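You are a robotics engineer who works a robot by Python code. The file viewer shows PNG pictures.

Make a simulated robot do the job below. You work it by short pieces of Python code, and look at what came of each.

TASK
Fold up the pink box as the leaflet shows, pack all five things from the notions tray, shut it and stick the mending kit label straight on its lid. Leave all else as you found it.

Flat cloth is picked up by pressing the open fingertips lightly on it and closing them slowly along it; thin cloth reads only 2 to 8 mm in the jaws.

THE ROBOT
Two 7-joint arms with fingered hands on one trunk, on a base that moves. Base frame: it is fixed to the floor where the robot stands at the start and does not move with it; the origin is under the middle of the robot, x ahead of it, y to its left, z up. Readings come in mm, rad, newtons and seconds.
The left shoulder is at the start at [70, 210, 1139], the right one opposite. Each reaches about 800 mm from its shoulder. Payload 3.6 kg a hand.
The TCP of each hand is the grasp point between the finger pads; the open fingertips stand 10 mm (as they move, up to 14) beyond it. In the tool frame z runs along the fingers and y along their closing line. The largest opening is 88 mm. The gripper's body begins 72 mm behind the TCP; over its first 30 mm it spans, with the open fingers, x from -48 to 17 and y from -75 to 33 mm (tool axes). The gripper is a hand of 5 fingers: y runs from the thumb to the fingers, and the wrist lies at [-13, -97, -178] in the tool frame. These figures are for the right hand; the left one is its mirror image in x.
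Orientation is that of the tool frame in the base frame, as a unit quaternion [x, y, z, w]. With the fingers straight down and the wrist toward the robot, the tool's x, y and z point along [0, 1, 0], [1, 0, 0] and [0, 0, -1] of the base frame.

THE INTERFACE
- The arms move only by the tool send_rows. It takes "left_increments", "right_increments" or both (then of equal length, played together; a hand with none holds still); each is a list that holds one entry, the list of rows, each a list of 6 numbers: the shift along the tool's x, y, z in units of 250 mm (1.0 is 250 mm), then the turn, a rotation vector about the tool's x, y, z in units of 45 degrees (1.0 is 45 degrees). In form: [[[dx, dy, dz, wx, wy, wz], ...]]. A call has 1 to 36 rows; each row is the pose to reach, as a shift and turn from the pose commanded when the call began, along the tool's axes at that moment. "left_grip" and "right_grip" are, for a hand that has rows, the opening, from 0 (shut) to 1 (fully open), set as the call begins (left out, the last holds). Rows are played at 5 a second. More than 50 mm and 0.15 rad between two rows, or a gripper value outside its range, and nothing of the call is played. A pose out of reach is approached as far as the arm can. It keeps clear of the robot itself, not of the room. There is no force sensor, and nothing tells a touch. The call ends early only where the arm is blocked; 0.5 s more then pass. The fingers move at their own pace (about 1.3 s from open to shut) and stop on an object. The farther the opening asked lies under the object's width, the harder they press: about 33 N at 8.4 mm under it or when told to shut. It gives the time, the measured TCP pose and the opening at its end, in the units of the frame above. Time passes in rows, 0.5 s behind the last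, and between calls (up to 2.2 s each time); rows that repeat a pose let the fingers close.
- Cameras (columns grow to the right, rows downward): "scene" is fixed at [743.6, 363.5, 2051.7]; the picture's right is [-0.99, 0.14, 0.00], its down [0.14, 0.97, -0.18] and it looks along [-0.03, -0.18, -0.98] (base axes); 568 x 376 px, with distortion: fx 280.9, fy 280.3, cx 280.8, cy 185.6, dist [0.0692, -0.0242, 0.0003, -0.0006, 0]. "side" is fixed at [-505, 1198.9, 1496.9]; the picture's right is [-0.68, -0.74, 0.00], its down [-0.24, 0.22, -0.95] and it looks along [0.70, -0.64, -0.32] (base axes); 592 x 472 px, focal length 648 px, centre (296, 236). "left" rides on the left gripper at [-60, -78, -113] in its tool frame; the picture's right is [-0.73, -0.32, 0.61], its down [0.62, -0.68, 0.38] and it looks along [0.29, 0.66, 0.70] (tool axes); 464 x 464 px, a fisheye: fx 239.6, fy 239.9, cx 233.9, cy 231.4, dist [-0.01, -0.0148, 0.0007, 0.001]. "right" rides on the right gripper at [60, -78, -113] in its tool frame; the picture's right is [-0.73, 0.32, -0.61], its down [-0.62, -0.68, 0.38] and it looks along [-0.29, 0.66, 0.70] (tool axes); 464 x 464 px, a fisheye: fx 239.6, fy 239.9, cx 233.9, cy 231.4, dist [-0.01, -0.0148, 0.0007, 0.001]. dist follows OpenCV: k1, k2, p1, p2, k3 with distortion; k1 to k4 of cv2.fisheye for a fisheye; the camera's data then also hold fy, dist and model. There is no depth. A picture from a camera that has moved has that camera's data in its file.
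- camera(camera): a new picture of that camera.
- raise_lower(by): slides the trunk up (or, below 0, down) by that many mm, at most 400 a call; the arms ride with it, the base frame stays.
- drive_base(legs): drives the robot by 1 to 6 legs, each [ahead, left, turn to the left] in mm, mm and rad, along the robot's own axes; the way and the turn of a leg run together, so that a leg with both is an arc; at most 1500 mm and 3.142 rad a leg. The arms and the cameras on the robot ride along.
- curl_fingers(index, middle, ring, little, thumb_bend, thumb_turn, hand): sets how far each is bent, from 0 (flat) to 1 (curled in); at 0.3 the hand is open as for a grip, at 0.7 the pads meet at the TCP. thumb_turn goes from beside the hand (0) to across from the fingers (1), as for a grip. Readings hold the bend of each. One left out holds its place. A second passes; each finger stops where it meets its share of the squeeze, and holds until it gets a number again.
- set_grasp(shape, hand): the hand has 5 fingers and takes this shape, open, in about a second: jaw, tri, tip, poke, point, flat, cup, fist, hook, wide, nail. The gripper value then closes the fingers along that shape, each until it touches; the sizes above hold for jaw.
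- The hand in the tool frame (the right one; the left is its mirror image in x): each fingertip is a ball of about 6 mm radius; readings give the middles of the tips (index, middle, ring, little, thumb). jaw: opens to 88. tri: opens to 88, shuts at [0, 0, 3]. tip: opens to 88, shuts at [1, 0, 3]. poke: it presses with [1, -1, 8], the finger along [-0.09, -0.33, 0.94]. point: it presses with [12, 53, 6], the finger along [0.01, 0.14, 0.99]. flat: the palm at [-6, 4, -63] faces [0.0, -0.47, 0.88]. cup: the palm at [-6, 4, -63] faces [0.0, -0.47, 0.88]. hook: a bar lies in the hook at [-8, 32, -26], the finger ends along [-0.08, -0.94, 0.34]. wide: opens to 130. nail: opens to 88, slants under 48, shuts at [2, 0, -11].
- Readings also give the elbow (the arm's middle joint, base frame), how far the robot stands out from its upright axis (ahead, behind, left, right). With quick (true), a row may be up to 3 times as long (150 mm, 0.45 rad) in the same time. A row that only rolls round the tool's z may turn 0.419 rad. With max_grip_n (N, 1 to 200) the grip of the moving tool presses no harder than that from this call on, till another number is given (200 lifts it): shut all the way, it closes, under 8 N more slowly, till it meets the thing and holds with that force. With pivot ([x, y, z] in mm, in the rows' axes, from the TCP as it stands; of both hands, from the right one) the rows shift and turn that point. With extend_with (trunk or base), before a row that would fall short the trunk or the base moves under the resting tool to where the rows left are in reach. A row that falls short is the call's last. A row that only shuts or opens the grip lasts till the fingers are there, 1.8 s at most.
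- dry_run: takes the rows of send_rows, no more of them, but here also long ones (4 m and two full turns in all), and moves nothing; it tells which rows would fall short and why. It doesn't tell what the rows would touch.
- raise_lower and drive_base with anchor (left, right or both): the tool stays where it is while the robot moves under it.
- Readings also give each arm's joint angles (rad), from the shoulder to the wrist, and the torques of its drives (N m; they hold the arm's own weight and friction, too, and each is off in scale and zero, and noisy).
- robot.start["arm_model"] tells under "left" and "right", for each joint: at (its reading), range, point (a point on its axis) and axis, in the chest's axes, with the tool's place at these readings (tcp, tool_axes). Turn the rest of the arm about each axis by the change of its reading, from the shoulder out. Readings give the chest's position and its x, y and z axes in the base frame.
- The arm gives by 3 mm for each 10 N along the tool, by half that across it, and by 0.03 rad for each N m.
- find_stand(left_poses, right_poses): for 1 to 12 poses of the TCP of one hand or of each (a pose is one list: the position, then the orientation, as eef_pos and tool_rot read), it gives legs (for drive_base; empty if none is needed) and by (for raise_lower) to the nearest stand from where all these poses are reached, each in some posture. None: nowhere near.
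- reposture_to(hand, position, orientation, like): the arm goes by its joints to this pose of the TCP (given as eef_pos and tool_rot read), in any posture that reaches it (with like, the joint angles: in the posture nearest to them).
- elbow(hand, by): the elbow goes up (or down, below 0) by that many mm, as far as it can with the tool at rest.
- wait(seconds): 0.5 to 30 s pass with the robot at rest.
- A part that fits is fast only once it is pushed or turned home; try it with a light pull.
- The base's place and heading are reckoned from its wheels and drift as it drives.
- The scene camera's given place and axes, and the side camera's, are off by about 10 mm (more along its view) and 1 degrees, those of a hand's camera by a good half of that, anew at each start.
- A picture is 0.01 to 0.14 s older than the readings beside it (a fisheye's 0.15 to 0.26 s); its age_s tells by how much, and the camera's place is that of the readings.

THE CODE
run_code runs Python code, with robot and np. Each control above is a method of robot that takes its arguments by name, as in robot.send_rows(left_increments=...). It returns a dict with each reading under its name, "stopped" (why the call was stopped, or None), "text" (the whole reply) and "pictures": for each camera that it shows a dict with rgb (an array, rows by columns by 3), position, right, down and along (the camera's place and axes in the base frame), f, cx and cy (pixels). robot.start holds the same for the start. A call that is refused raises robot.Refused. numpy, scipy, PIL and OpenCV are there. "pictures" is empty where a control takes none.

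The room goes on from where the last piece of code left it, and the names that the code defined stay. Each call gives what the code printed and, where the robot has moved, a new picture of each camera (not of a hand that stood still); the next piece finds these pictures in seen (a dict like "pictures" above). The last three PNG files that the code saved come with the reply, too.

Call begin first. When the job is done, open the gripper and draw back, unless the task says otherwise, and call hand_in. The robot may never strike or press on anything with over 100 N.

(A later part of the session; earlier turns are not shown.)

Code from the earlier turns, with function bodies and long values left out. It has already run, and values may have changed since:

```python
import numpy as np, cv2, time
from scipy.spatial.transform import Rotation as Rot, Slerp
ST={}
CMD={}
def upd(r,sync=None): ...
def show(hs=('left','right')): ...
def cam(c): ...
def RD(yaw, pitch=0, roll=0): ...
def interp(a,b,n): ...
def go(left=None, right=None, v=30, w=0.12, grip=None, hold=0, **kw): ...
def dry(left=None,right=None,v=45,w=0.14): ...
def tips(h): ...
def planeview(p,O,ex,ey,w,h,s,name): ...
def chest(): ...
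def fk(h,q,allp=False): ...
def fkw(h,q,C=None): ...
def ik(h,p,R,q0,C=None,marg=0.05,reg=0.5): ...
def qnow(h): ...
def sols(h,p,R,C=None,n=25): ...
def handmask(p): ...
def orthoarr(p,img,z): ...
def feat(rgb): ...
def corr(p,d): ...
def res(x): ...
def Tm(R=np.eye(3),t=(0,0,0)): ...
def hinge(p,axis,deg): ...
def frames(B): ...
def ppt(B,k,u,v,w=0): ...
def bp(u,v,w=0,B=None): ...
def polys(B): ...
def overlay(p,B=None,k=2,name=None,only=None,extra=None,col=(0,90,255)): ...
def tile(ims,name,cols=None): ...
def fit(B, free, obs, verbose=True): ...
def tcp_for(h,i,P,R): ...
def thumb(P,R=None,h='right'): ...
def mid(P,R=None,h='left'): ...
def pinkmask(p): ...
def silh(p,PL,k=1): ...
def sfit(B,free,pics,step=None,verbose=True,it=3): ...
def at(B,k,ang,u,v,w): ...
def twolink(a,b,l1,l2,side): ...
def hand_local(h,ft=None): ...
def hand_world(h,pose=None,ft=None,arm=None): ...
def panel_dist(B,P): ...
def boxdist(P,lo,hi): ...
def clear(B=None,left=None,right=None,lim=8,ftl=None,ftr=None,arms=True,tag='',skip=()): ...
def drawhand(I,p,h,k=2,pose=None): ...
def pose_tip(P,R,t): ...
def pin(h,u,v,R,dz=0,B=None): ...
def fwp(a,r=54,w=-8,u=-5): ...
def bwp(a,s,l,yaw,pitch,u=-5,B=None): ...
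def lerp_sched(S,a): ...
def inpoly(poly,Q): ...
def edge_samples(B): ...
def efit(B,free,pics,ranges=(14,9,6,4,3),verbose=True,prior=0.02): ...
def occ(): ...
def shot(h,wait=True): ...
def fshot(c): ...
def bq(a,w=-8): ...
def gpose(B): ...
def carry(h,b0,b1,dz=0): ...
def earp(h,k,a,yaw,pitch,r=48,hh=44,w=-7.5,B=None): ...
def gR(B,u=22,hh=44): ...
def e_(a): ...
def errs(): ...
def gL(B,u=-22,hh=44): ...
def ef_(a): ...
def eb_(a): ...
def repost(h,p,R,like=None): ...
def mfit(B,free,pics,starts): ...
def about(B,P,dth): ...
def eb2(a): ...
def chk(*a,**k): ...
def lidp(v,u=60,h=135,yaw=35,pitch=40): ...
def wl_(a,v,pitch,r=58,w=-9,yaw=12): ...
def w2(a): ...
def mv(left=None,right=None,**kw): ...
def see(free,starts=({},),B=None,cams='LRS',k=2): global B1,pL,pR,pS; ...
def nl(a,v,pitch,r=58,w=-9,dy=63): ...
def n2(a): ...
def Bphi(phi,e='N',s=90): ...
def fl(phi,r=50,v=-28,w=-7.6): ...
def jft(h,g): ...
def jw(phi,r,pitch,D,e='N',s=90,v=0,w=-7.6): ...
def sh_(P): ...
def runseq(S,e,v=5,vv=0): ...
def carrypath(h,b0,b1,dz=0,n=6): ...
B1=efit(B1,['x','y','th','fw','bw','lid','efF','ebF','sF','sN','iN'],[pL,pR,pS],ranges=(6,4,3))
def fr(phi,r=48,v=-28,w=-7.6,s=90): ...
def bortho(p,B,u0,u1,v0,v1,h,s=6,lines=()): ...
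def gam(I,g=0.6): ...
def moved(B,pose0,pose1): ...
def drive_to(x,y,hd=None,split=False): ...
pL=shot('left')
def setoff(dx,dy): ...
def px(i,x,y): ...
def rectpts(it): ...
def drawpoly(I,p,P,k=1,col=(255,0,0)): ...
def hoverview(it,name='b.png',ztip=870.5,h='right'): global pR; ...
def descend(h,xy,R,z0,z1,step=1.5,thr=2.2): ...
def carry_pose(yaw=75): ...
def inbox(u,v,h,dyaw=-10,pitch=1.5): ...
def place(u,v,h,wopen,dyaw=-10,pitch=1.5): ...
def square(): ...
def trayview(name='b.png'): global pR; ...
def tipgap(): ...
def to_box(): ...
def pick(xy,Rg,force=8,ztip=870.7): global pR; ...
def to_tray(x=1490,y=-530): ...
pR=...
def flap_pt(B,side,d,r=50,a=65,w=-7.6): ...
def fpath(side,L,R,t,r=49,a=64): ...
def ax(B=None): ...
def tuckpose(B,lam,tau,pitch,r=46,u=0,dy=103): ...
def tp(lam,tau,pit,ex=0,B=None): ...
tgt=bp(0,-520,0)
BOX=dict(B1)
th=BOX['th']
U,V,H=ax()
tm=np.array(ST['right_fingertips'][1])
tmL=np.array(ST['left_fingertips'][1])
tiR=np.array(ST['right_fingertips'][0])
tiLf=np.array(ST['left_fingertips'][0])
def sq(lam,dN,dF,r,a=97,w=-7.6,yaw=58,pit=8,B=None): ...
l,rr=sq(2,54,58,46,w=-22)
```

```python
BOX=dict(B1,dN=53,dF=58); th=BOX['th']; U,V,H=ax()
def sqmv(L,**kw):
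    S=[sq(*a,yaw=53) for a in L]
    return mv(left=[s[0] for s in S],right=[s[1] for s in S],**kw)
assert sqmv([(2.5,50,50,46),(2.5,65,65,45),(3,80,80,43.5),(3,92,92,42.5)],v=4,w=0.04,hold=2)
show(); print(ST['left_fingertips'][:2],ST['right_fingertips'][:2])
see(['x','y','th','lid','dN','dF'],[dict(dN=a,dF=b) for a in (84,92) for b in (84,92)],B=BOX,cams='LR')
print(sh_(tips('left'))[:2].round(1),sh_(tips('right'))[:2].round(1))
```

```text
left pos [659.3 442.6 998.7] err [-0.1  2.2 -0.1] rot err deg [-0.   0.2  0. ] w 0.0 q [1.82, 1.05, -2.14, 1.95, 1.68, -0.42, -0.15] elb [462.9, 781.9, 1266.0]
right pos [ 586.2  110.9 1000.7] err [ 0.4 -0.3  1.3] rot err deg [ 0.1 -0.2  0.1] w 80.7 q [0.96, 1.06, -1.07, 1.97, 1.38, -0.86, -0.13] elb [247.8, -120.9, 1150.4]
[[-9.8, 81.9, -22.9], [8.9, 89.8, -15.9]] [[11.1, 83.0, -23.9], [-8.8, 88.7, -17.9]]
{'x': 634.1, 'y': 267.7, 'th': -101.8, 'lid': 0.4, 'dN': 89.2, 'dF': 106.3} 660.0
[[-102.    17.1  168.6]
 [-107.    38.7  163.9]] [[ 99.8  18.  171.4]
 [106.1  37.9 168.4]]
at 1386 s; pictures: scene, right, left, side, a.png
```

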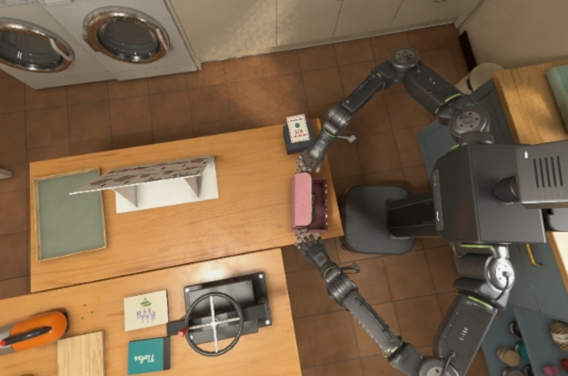

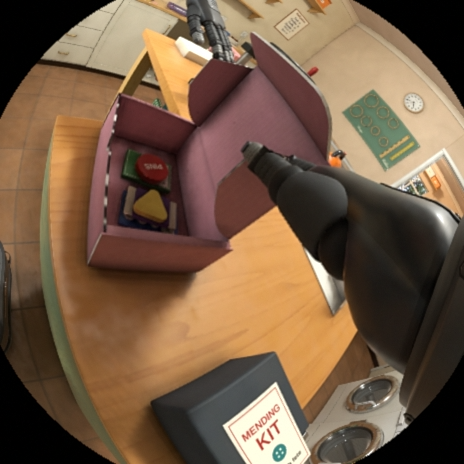

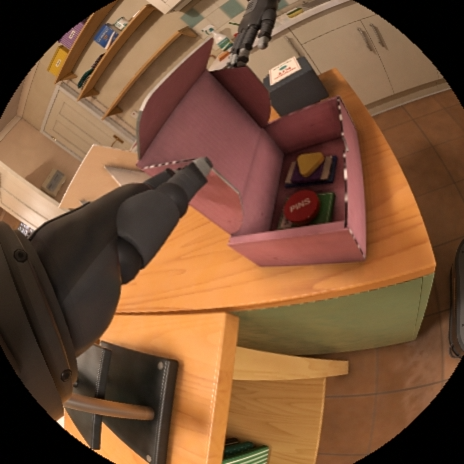

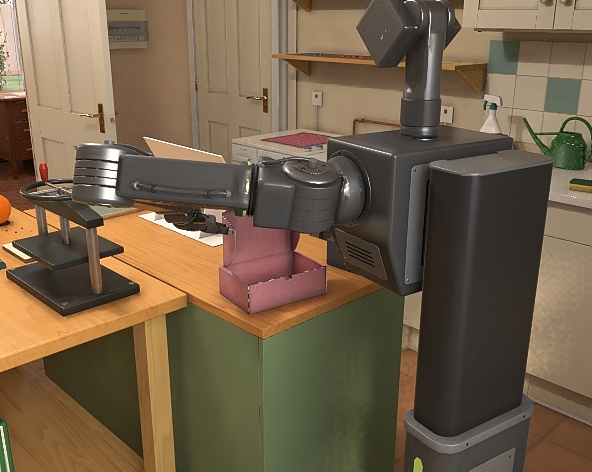

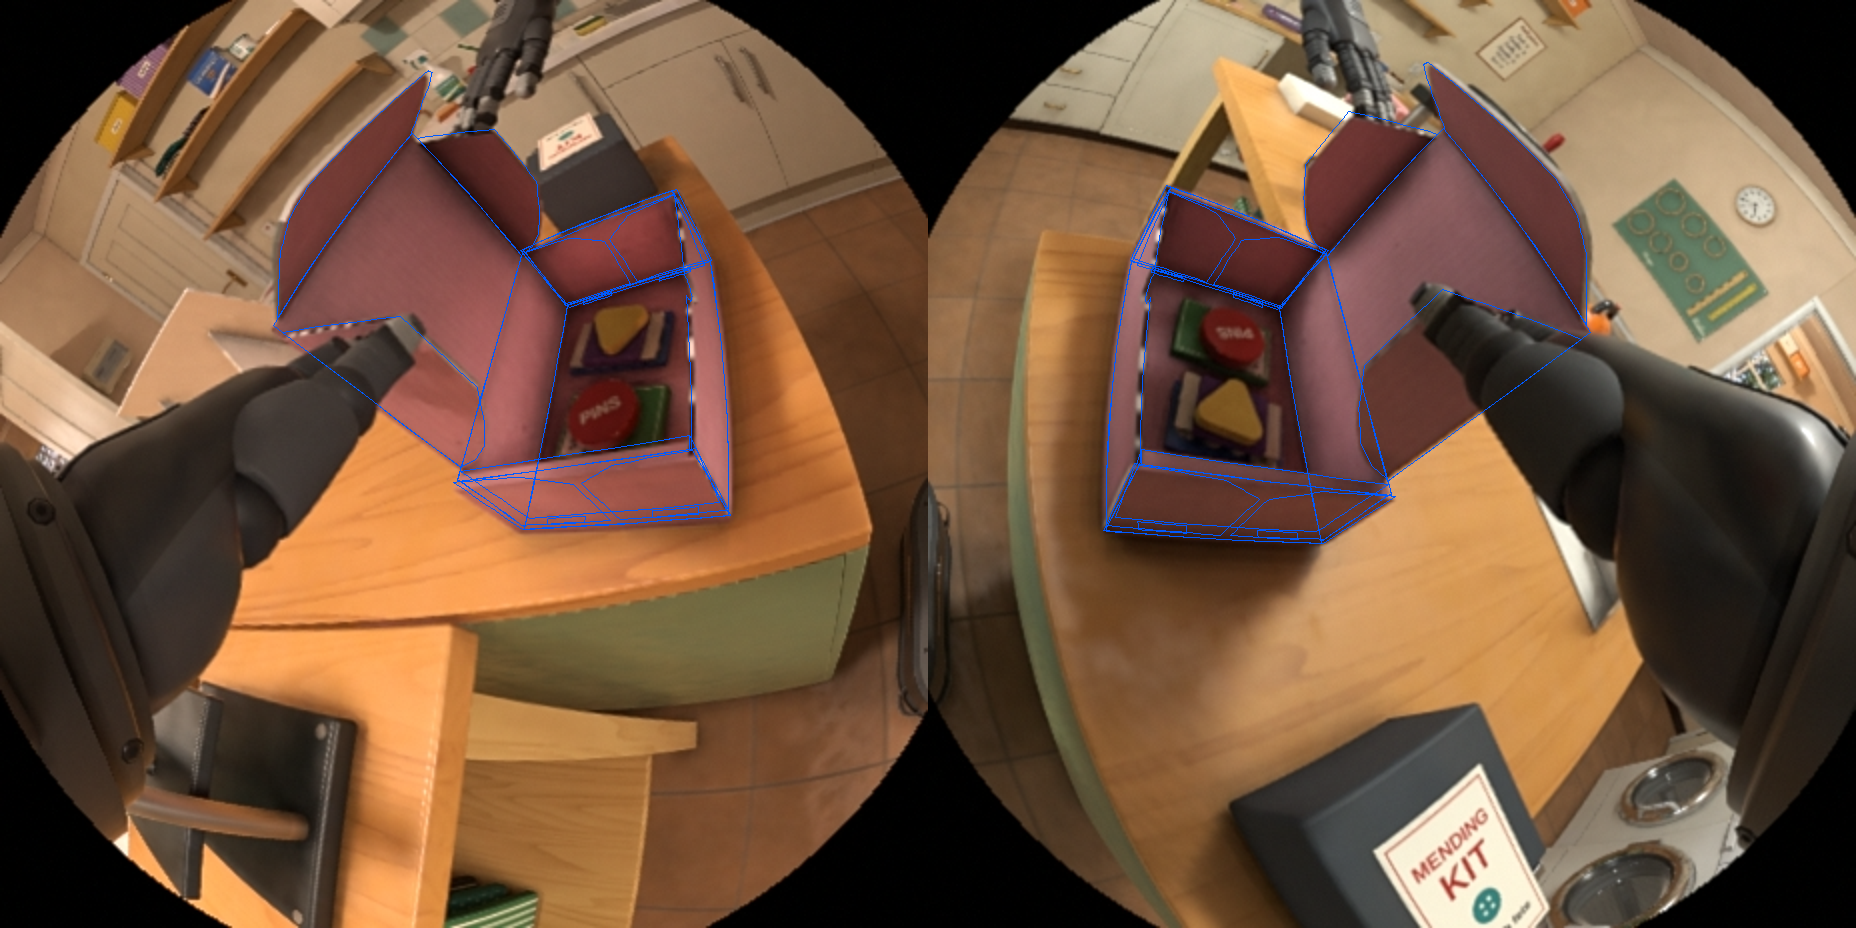

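```python
BOX=dict(B1); th=BOX['th']; U,V,H=ax()
assert mv(left=[CMD['left'][0]+U*7],v=2,hold=2)
show(); print(ST['left_fingertips'][:2],ST['right_fingertips'][:2])
see(['x','y','th','lid','dN','dF'],[dict(dN=a,dF=b) for a in (90,98) for b in (104,112)],B=BOX,cams='LR')
BOX=dict(B1)
print(sh_(tips('left'))[:3].round(1),sh_(tips('right'))[:3].round(1))
```

```text
left pos [658.  435.1 997.6] err [ 0.   1.5 -1.2] rot err deg [0.1 0.2 0. ] w 0.0 q [1.82, 1.03, -2.14, 1.95, 1.64, -0.41, -0.1] elb [472.3, 780.4, 1268.6]
right pos [ 586.3  110.8 1000.4] err [ 0.5 -0.4  1. ] rot err deg [ 0.1 -0.2  0.1] w 0.0 q [0.96, 1.06, -1.07, 1.97, 1.38, -0.86, -0.13] elb [244.0, -120.4, 1149.7]
[[-10.3, 79.9, -19.3], [9.4, 89.3, -16.3]] [[9.4, 80.9, -20.8], [-9.2, 89.4, -15.6]]
{'x': 634.9, 'y': 265.9, 'th': -101.6, 'lid': -0.1, 'dN': 93.7, 'dF': 105.2} 661.0
[[-102.4   25.2  165.4]
 [-105.7   45.9  164.2]
 [-122.8   56.9  166.2]] [[ 96.4  20.8 165.8]
 [ 99.8  43.9 166.3]
 [117.   53.7 169. ]]
at 1389 s; pictures: scene, left, side, a.png
```

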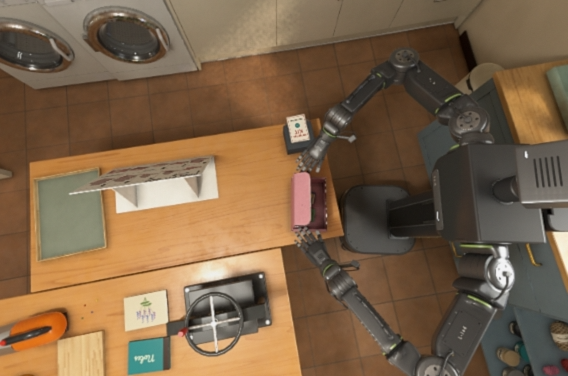

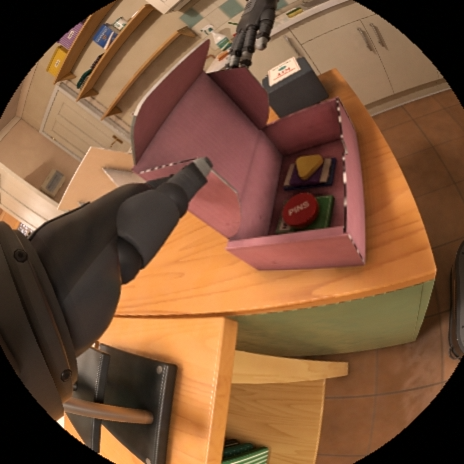

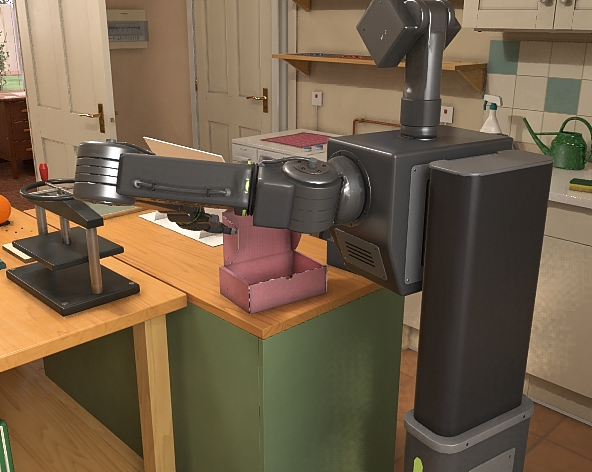

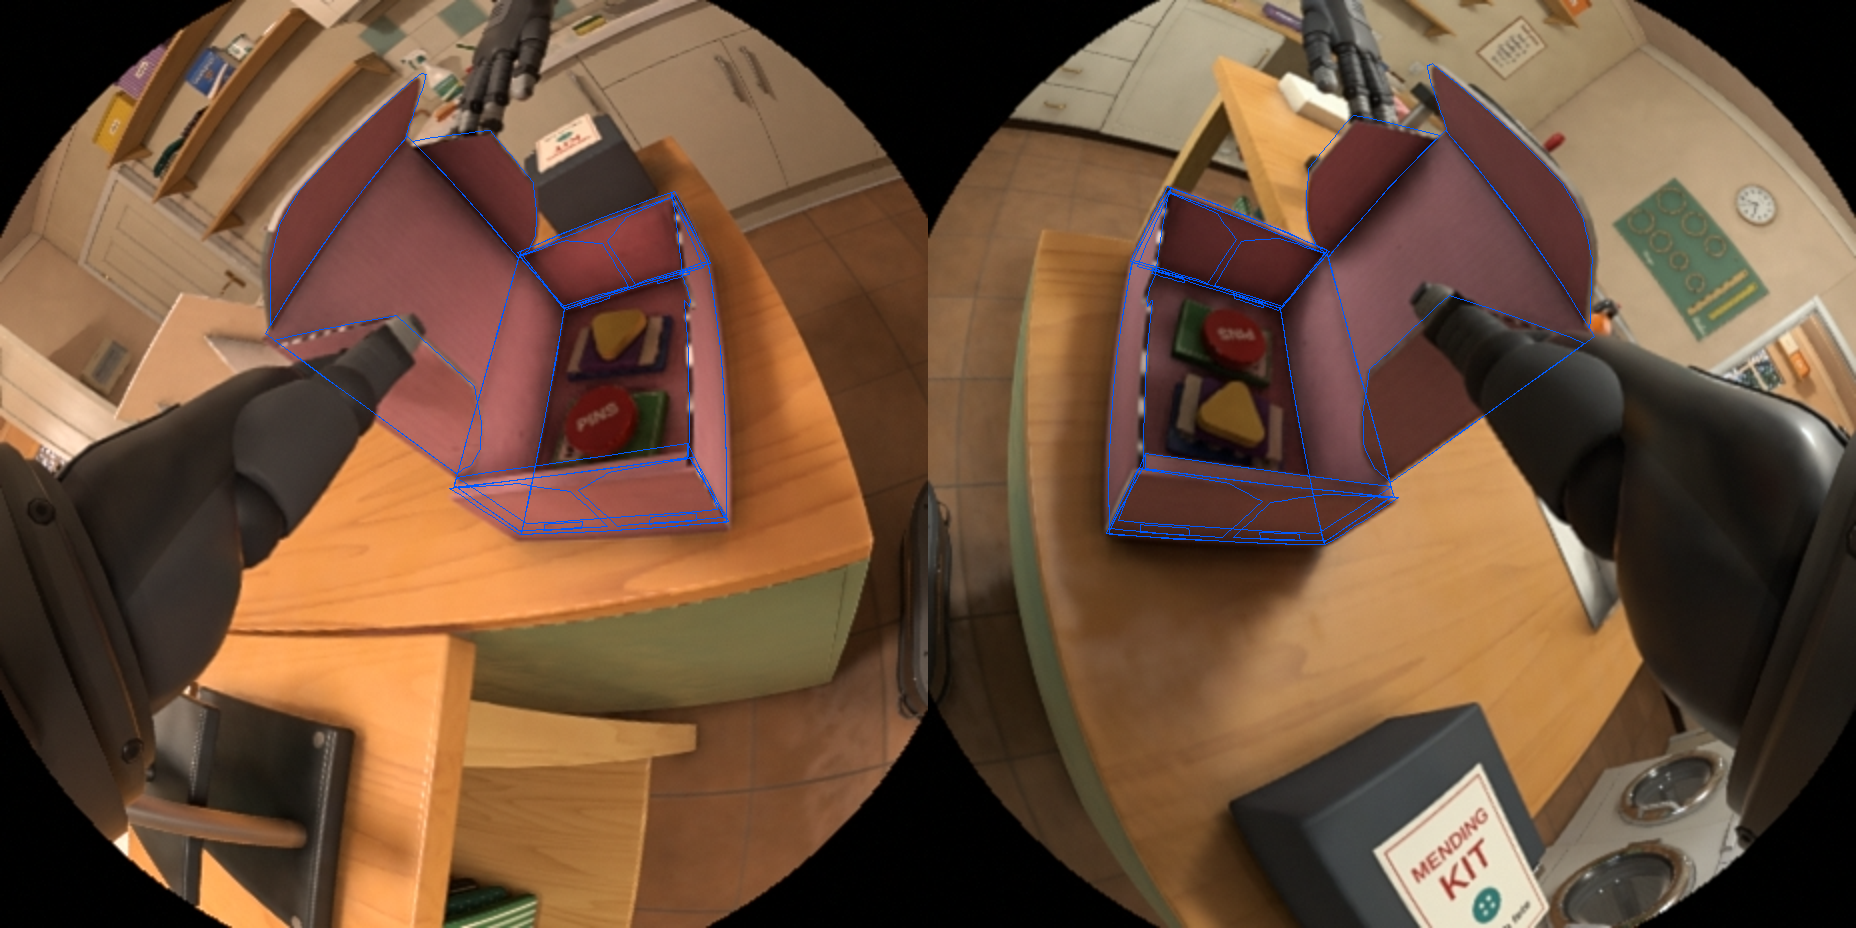

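```python
U,V,H=ax()
assert mv(left=[CMD['left'][0]+U*3.5],v=2,hold=1)
HP=ppt(BOX,'lid',0,138.3); lam0=BOX['lid']
C0={h:CMD[h] for h in ('left','right')}; TI={'left':tiLf,'right':tiR}
def arc(h,dl,dz=0,shift=0):
    p,R=C0[h]; t=p+R.apply(TI[h]); t2=HP+Rot.from_rotvec(U*np.radians(dl)).apply(t-HP)
    return (p+t2-t+[0,0,dz]+shift,R)
print(sh_(arc('right',55)[0]+CMD['right'][1].apply(tiR)))
assert mv(left=[arc('left',d,-2) for d in (0,5,10,16)],right=[arc('right',d,-2) for d in (0,5,10,16)],v=4,hold=2)
show()
see(['x','y','th','lid','dN','dF'],[dict(dN=a,dF=105,lid=l) for a in (92,99) for l in (10,16)],B=BOX,cams='LR')
```

```text
[[ 96.4 -35.7  87.4]]
left pos [634.8 436.7 980.9] err [ 1.3  1.7 -0.8] rot err deg [ 0.2  0.1 -0.1] w 80.5 q [1.8, 1.06, -2.17, 2.04, 1.44, -0.38, 0.07] elb [465.5, 786.2, 1261.8]
right pos [562.1 115.2 981.6] err [-0.1 -0.9  0.1] rot err deg [ 0.  -0.1  0.2] w 0.0 q [0.89, 1.11, -1.08, 2.05, 1.32, -0.8, -0.09] elb [226.5, -125.1, 1148.0]
{'x': 635.5, 'y': 264.5, 'th': -101.5, 'lid': 2.9, 'dN': 90.1, 'dF': 96.1} 605.0
at 1394 s; pictures: scene, right, left, side, a.png
```

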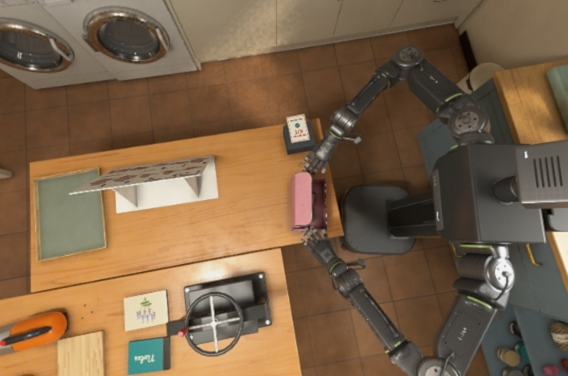

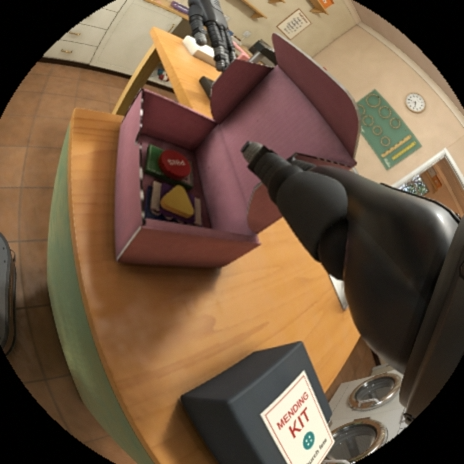

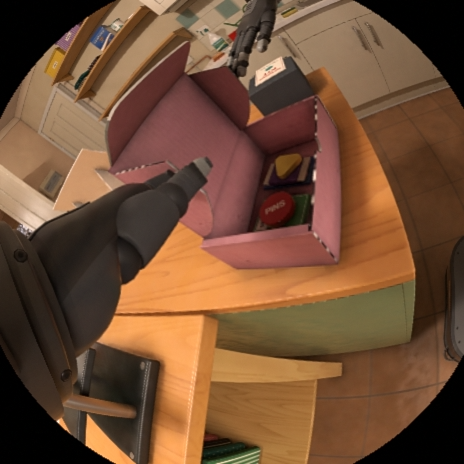

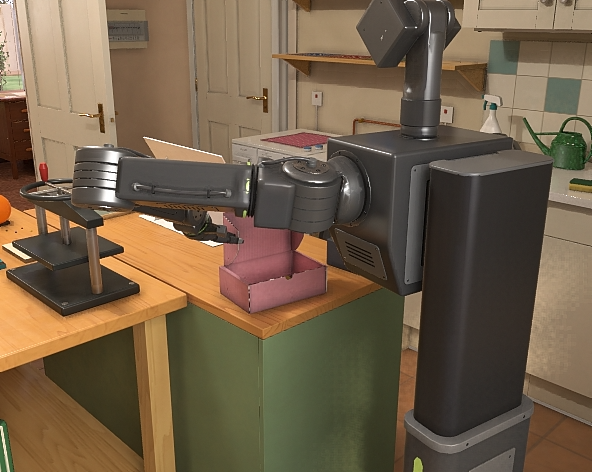

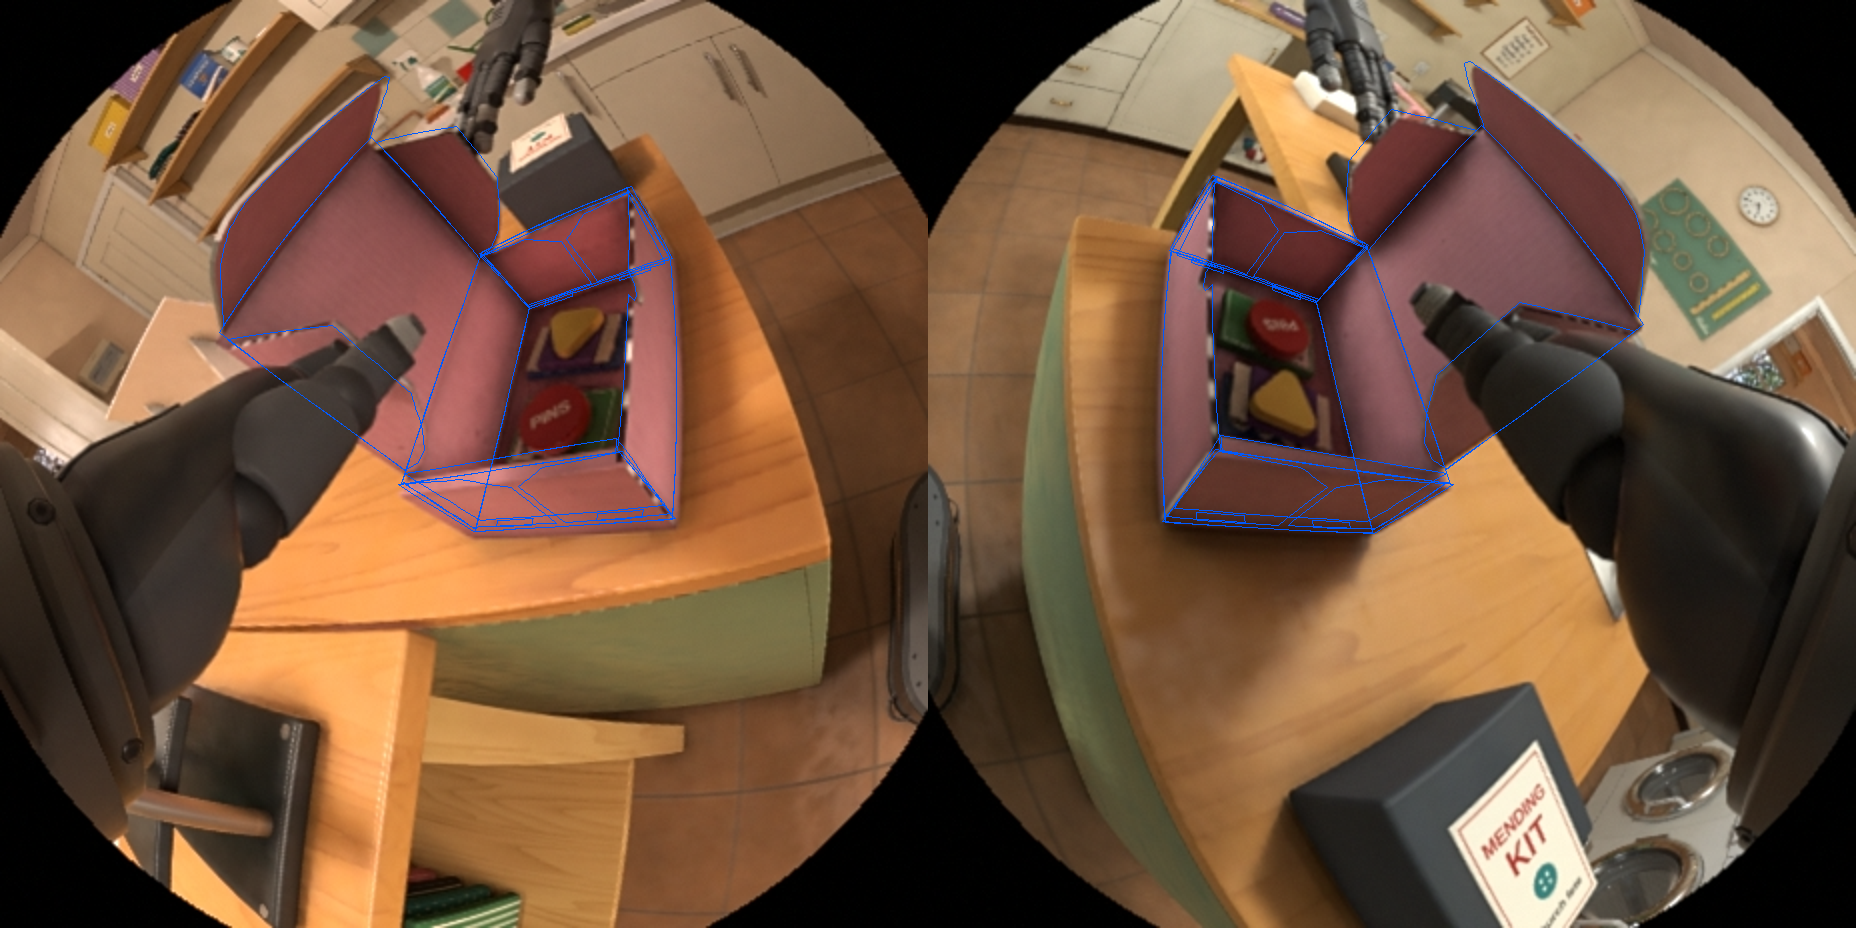

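```python
BOX=dict(B1); U,V,H=ax()
assert mv(left=[CMD['left'][0]-U*45,CMD['left'][0]-U*120+H*40-V*30],right=[CMD['right'][0]+U*45,CMD['right'][0]+U*120+H*40-V*30],v=8,hold=1)
upd(robot.set_grasp(shape='jaw',hand='left')); upd(robot.set_grasp(shape='jaw',hand='right'))
see(['x','y','th','lid','tuck','dN','dF'],[dict(dN=65,dF=73,lid=2)],B=BOX,cams='LR')
print(ST['left_fingertips'],ST['right_fingertips'])
BOX=dict(B1); U,V,H=ax()
from scipy.optimize import brentq
def JR(h,B,yaw=65,pit=50,rho=25):
    sg=1 if h=='right' else -1
    return Rot.from_rotvec(ax(B)[0]*np.radians(rho))*RD(B['th']+90+sg*yaw,pit)
def Jpose(h,B,lam,tau,d,r,gap=0,w=-7.6,**kw):
    side='F' if h=='right' else 'N'; b=dict(B,lid=lam,tuck=tau); R=JR(h,B,**kw); ft=jft(h,1.0)
    def pose(a): return pose_tip(flap_pt(b,side,d,r=r,a=a,w=w),R,ft[4])
    def f(a):
        p=pose(a); P=p[0]+R.apply(ft[:4]); F=frames(b)
        wt=-((P-F['tuck'][:3,3])@F['tuck'][:3,2]); wl=-((P-F['lid'][:3,3])@F['lid'][:3,2])
        dd=np.where((wt>0)&(wl>0),np.maximum(np.maximum(wt,wl),0),np.maximum(wt,wl))
        return dd.min()-7.6-gap
    a=brentq(f,20,160); return pose(a),a
for kw in (dict(yaw=65,pit=50,rho=25),dict(yaw=55,pit=45,rho=30)):
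  print(kw)
  for lam,tau,d,r,gap,w in ((1,61,68,44,6,-18),(1,61,68,44,6,-7.6),(1,61,98,42,4,-7.6),(10,65,98,42,0,-7.6),(20,68,98,42,0,-7.6),(30,66,98,42,0,-7.6),(42,61,98,44,0,-7.6)):
    (l,a),(rr,_)=Jpose('left',BOX,lam,tau,d,r,gap,w,**kw),Jpose('right',BOX,lam,tau,d,r,gap,w,**kw)
    clear(dict(BOX,lid=lam,tuck=tau,dN=d,dF=d),left=l,right=rr,ftl=jft('left',1),ftr=jft('right',1),lim=10,tag=f'{lam} {d} a={a:.0f} '+str(ik('right',*rr,qnow('right'),reg=2.)[0].round(2).tolist()))
```

```text
{'x': 636.3, 'y': 266.7, 'th': -101.5, 'lid': 0.9, 'tuck': 60.9, 'dN': 74.0, 'dF': 78.6} 723.0
[[-5.0, 50.0, 1.9], [8.6, 49.9, 2.9], [23.2, 51.6, 0.0], [35.3, 46.6, -15.5], [-0.5, -50.0, 0.5]] [[5.1, 48.1, 1.8], [-9.0, 49.7, 2.6], [-22.2, 51.3, -0.1], [-36.0, 45.3, -15.3], [-0.4, -50.0, 0.9]]
{'yaw': 65, 'pit': 50, 'rho': 25}
1 68 a=94 [0.4, 0.64, -0.38, 1.72, 2.23, -0.76, -1.72] hands 127 (ixT/ixT) L-tuck:ixT=6,ix3=7 | R-tuck:ixT=6,ix3=7
1 68 a=96 [0.4, 0.64, -0.39, 1.75, 2.21, -0.73, -1.7] hands 108 (ixT/ixT) L-tuck:ixT=6,ix3=8 | L-dN:thT=0,th2=3 | R-tuck:ixT=6,ix3=8 | R-dF:thT=0,th2=3
1 98 a=97 [0.4, 0.62, -0.44, 1.78, 2.16, -0.67, -1.67] hands 64 (ixT/ixT) L-tuck:ixT=4,ix3=9 | L-dN:thT=0,th2=7 | R-tuck:ixT=4,ix3=9 | R-dF:thT=0,th2=7
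10 98 a=81 [0.33, 0.61, -0.41, 1.78, 2.17, -0.69, -1.74] hands 64 (ixT/ixT) L-tuck:ixT=0,ix3=3,ix2=6 | L-dN:thT=0,th2=7 | R-tuck:ixT=0,ix3=3,ix2=6 | R-dF:thT=0,th2=7
20 98 a=75 [0.28, 0.59, -0.4, 1.79, 2.18, -0.7, -1.79] hands 64 (ixT/ixT) L-tuck:ixT=0,ix3=4,mdT=6 | L-dN:thT=0,th2=6 | R-tuck:ixT=0,ix3=4,mdT=6 | R-dF:thT=0,th2=6
30 98 a=74 [0.23, 0.58, -0.38, 1.79, 2.19, -0.71, -1.83] hands 64 (ixT/ixT) L-lid:mdT=6 | L-tuck:ixT=0,mdT=4,ix3=5 | L-dN:thT=0,th2=6 | R-lid:mdT=6 | R-tuck:ixT=0,mdT=4,ix3=5 | R-dF:thT=0,th2=6
42 98 a=77 [0.18, 0.57, -0.37, 1.79, 2.2, -0.72, -1.88] hands 64 (ixT/ixT) L-lid:ixT=2,mdT=6,ix3=9 | L-tuck:ixT=0,ix3=6,mdT=6 | L-dN:thT=0,th2=6 | R-lid:ixT=2,mdT=6,ix3=9 | R-tuck:ixT=0,ix3=6,mdT=6 | R-dF:thT=0,th2=6
{'yaw': 55, 'pit': 45, 'rho': 30}
1 68 a=89 [0.28, 0.61, -0.33, 1.84, 2.08, -0.54, -1.69] hands 127 (ixT/ixT) L-tuck:ixT=6,ix3=6,ix2=7 | R-tuck:ixT=6,ix3=6,ix2=7
1 68 a=91 [0.28, 0.61, -0.35, 1.86, 2.06, -0.51, -1.67] hands 107 (ixT/ixT) L-tuck:ixT=6,ix3=6,ix2=8 | L-dN:thT=0,th2=1,th1=10 | R-tuck:ixT=6,ix3=6,ix2=8 | R-dF:thT=0,th2=1,th1=10
1 98 a=92 [0.98, 0.99, -1.41, 1.89, 1.01, 0.38, -0.28] hands 64 (ixT/ixT) L-tuck:ixT=4,ix3=4,ix2=8 | L-dN:thT=0,th2=6 | R-tuck:ixT=4,ix3=4,ix2=8 | R-dF:thT=0,th2=6
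10 98 a=78 [0.92, 0.99, -1.4, 1.89, 0.99, 0.41, -0.31] hands 64 (ixT/ixT) L-tuck:ixT=0,ix3=2,ix1=3 | L-dN:thT=0,th2=6 | R-tuck:ixT=0,ix3=2,ix1=3 | R-dF:thT=0,th2=6
20 98 a=74 [0.87, 0.99, -1.4, 1.9, 0.98, 0.43, -0.34] hands 64 (ixT/ixT) L-tuck:ixT=0,ix3=4,ix1=5 | L-dN:thT=0,th2=5 | R-tuck:ixT=0,ix3=4,ix1=5 | R-dF:thT=0,th2=5
30 98 a=75 [0.83, 0.99, -1.39, 1.9, 0.97, 0.45, -0.36] hands 64 (ixT/ixT) L-lid:ixT=5,mdT=5 | L-tuck:ixT=0,ix3=5,mdT=5 | L-dN:thT=0,th2=5 | R-lid:ixT=5,mdT=5 | R-tuck:ixT=0,ix3=5,mdT=5 | R-dF:thT=0,th2=5
42 98 a=79 [0.78, 0.99, -1.39, 1.9, 0.96, 0.48, -0.39] hands 63 (ixT/ixT) L-lid:ixT=1,ix3=7 | L-tuck:ixT=1,ix3=6 | L-dN:thT=0,th2=5 | R-lid:ixT=1,ix3=7 | R-tuck:ixT=1,ix3=6 | R-dF:thT=0,th2=5
at 1401 s; pictures: scene, right, left, side, a.png
```

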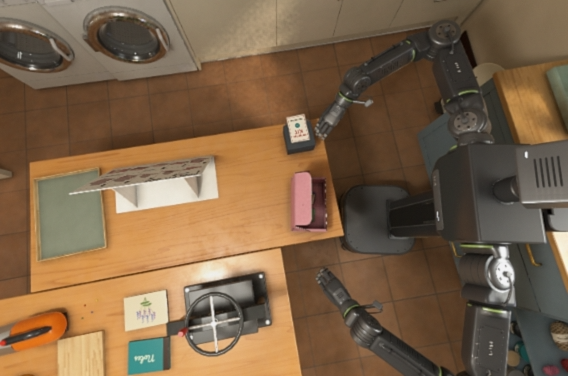

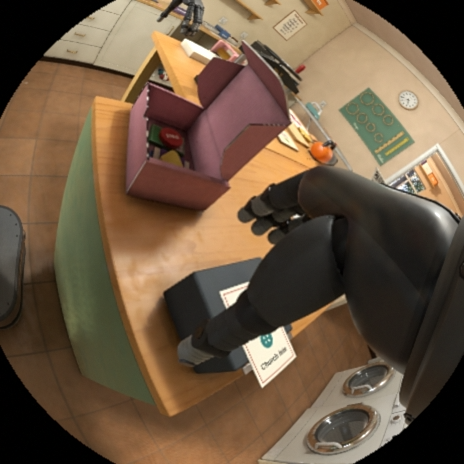

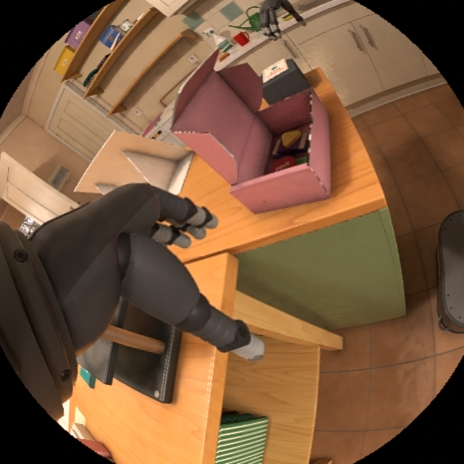

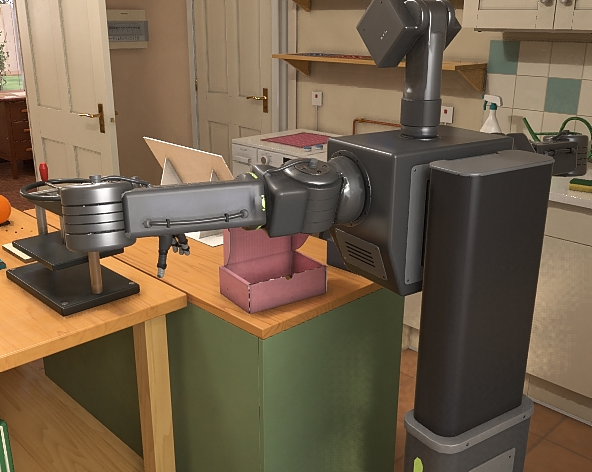

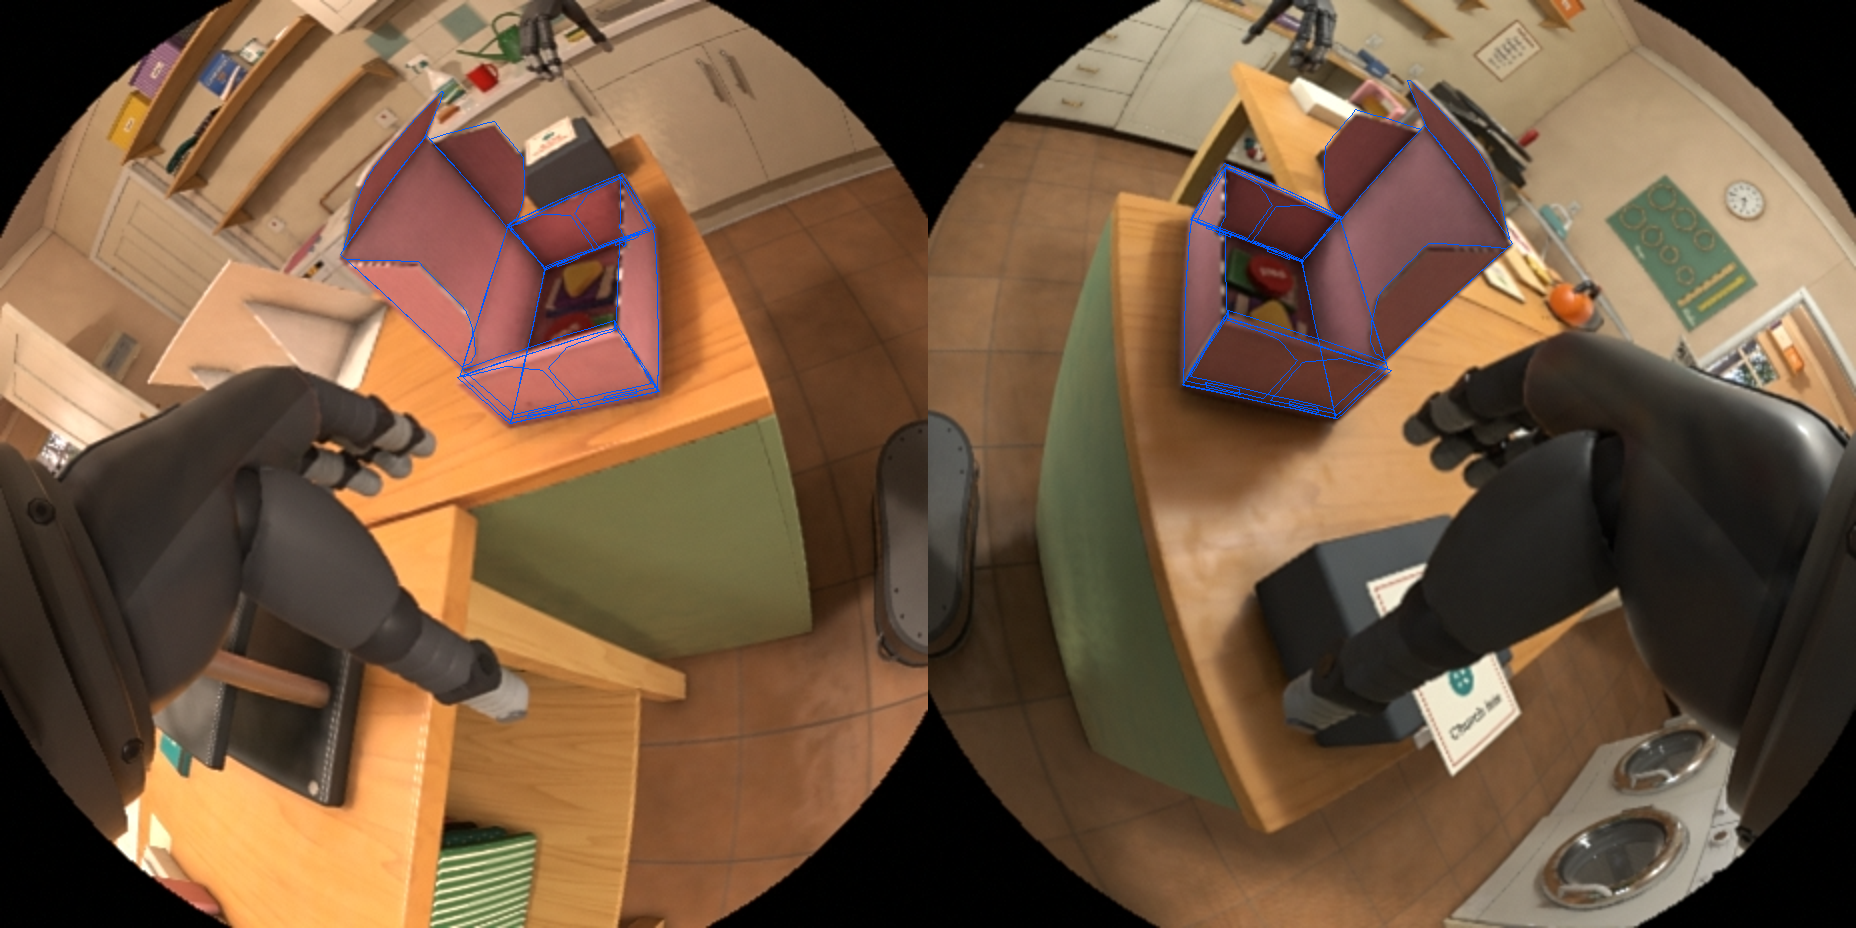

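```python
l,_=Jpose('left',BOX,1,61,74,44,8,-20); rr,_=Jpose('right',BOX,1,61,78,41,8,-20)
WL=[(l[0]-U*95+H*15-V*20,l[1]),(l[0]-U*40+H*5,l[1]),l]; WR=[(rr[0]+U*95+H*15-V*20,rr[1]),(rr[0]+U*40+H*5,rr[1]),rr]
pl,pr=CMD['left'],CMD['right']
for a,b in zip(WL,WR):
    for s,t in zip(interp(pl,a,2),interp(pr,b,2)): clear(BOX,left=s,right=t,lim=20)
    pl,pr=a,b
assert mv(left=WL[:1],right=WR[:1],v=25,w=0.1)
show()
assert mv(left=WL[1:],right=WR[1:],v=12,hold=1)
show()
see(['x','y','th','lid','tuck','dN','dF'],B=BOX,cams='LR')
```

```text
hands 383 (ixT/ixT) 
 hands 311 (ixT/ixT) 
 hands 256 (ixT/ixT) 
 hands 201 (ixT/ixT) R-tuck:ixT=20
 hands 161 (ixT/ixT) L-tuck:ixT=11,ix3=17 | R-tuck:ixT=10,ix3=15
 hands 121 (ixT/ixT) L-tuck:ixT=8,ix3=10,ix2=16 | L-dN:thT=12,th2=17 | R-tuck:ixT=7,ix3=9,ix2=15 | R-dF:thT=13,th2=18
left pos [ 677.2  458.  1085.9] err [-0.1  0.7  0.2] rot err deg [ 0.2 -0.  -0.2] w 86.6 q [0.37, 1.04, -0.49, 1.77, 2.8, -0.73, -2.06] elb [382.0, 806.1, 1094.0]
right pos [ 599.7   78.4 1087.7] err [-1.3  0.1  2.4] rot err deg [-0.1 -0.1 -0. ] w 85.5 q [0.35, 0.95, -0.36, 1.72, 2.64, -0.82, -1.92] elb [190.0, -96.3, 1068.0]
left pos [ 678.   360.7 1070.6] err [ 0.1  0.5 -0.1] rot err deg [0.2 0.  0. ] w 86.6 q [0.46, 0.78, -0.56, 1.78, 2.44, -0.58, -1.85] elb [411.8, 743.7, 1041.7]
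right pos [ 639.2  166.2 1072.1] err [-0.4 -1.2  1.8] rot err deg [-0.1 -0.1 -0. ] w 85.5 q [0.43, 0.71, -0.47, 1.75, 2.33, -0.68, -1.77] elb [237.3, -51.3, 1030.1]
{'x': 636.8, 'y': 266.2, 'th': -102.0, 'lid': 0.8, 'tuck': 60.6, 'dN': 77.3, 'dF': 78.9} 478.0
at 1406 s; pictures: scene, right, left, side, a.png
```

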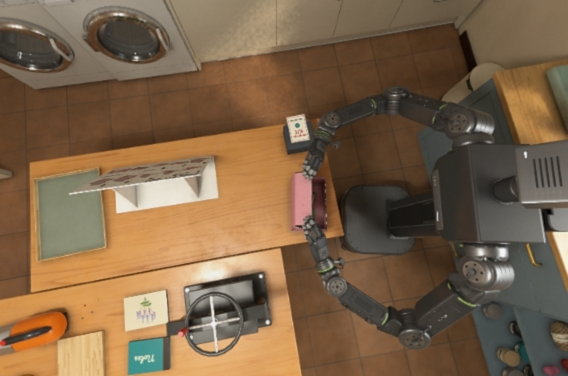

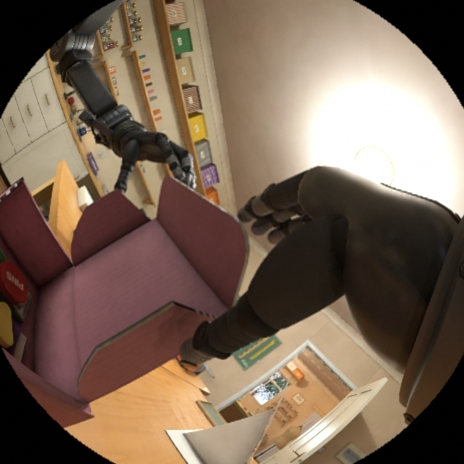

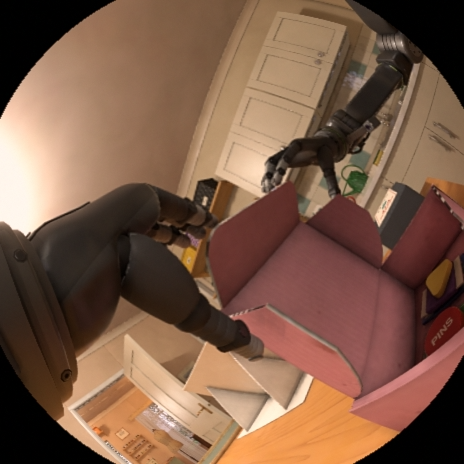

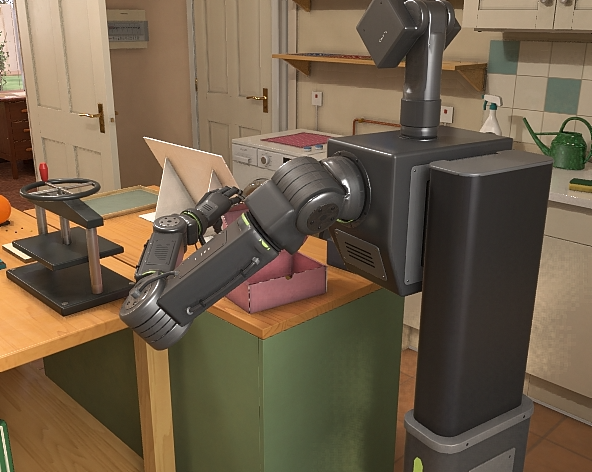

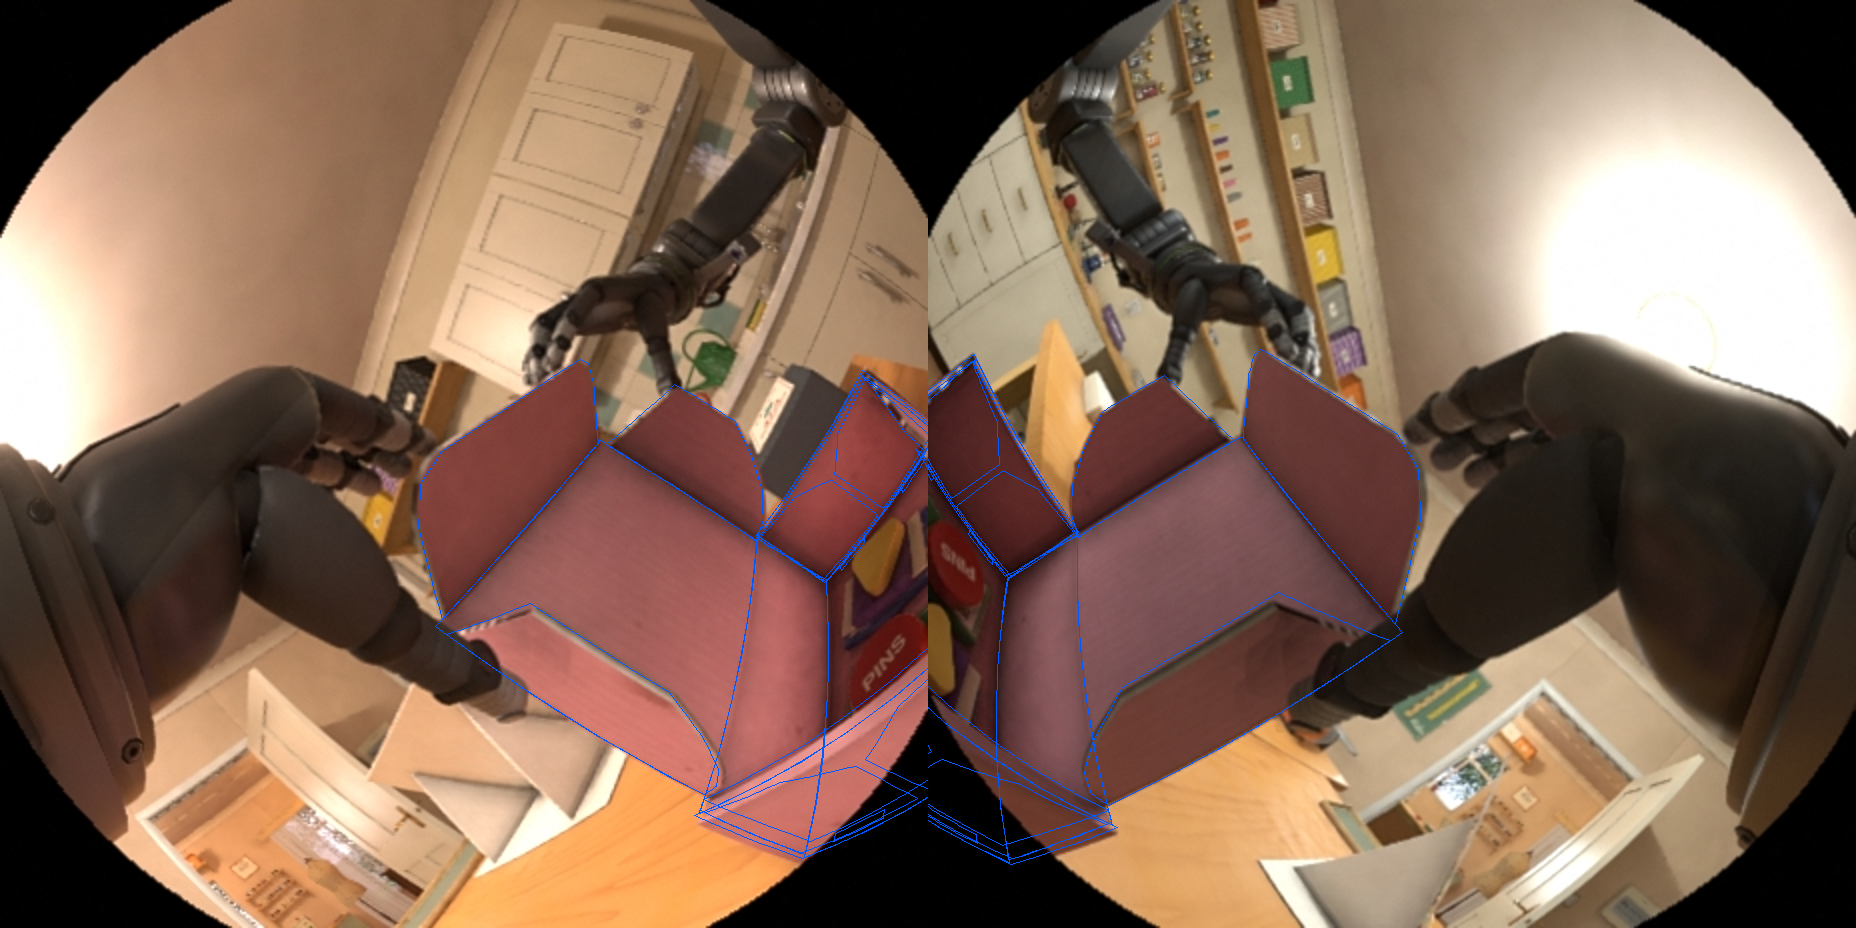

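```python
BOX=dict(BOX,x=636.5,y=266.5,th=-101.7); U,V,H=ax()
def Jmv(L,**kw):
    WL=[Jpose('left',BOX,lam,tau,dN,rN,gap)[0] for lam,tau,dN,dF,rN,rF,gap in L]
    WR=[Jpose('right',BOX,lam,tau,dF,rF,gap)[0] for lam,tau,dN,dF,rN,rF,gap in L]
    return mv(left=WL,right=WR,**kw)
assert Jmv([(1,61,72,74,44,41,5),(1,61,99,99,43,40,3),(1,61,99,99,43,40,0),(5,64,99,99,43,40,0),(10,67,99,99,43,40,0)],v=3,hold=2)
show()
see(['x','y','th','lid','tuck','dN','dF'],[dict(dN=a,dF=b,lid=l,tuck=66) for a,b in ((92,104),(99,99)) for l in (5,10)],B=BOX,cams='LR')
```

```text
left pos [ 655.7  333.  1042.9] err [ 1.  -0.5 -1.2] rot err deg [ 0.3 -0.   0. ] w 75.1 q [0.4, 0.72, -0.59, 1.82, 2.37, -0.52, -1.88] elb [395.3, 731.7, 1023.8]
right pos [ 629.6  197.8 1044.1] err [0.  1.2 0.7] rot err deg [-0.1 -0.1  0.2] w 76.0 q [0.38, 0.67, -0.51, 1.78, 2.29, -0.62, -1.82] elb [230.1, -41.1, 1015.7]
{'x': 635.2, 'y': 266.6, 'th': -102.1, 'lid': 5.9, 'tuck': 70.0, 'dN': 100.8, 'dF': 99.0} 452.0
at 1414 s; pictures: scene, right, left, side, a.png
```

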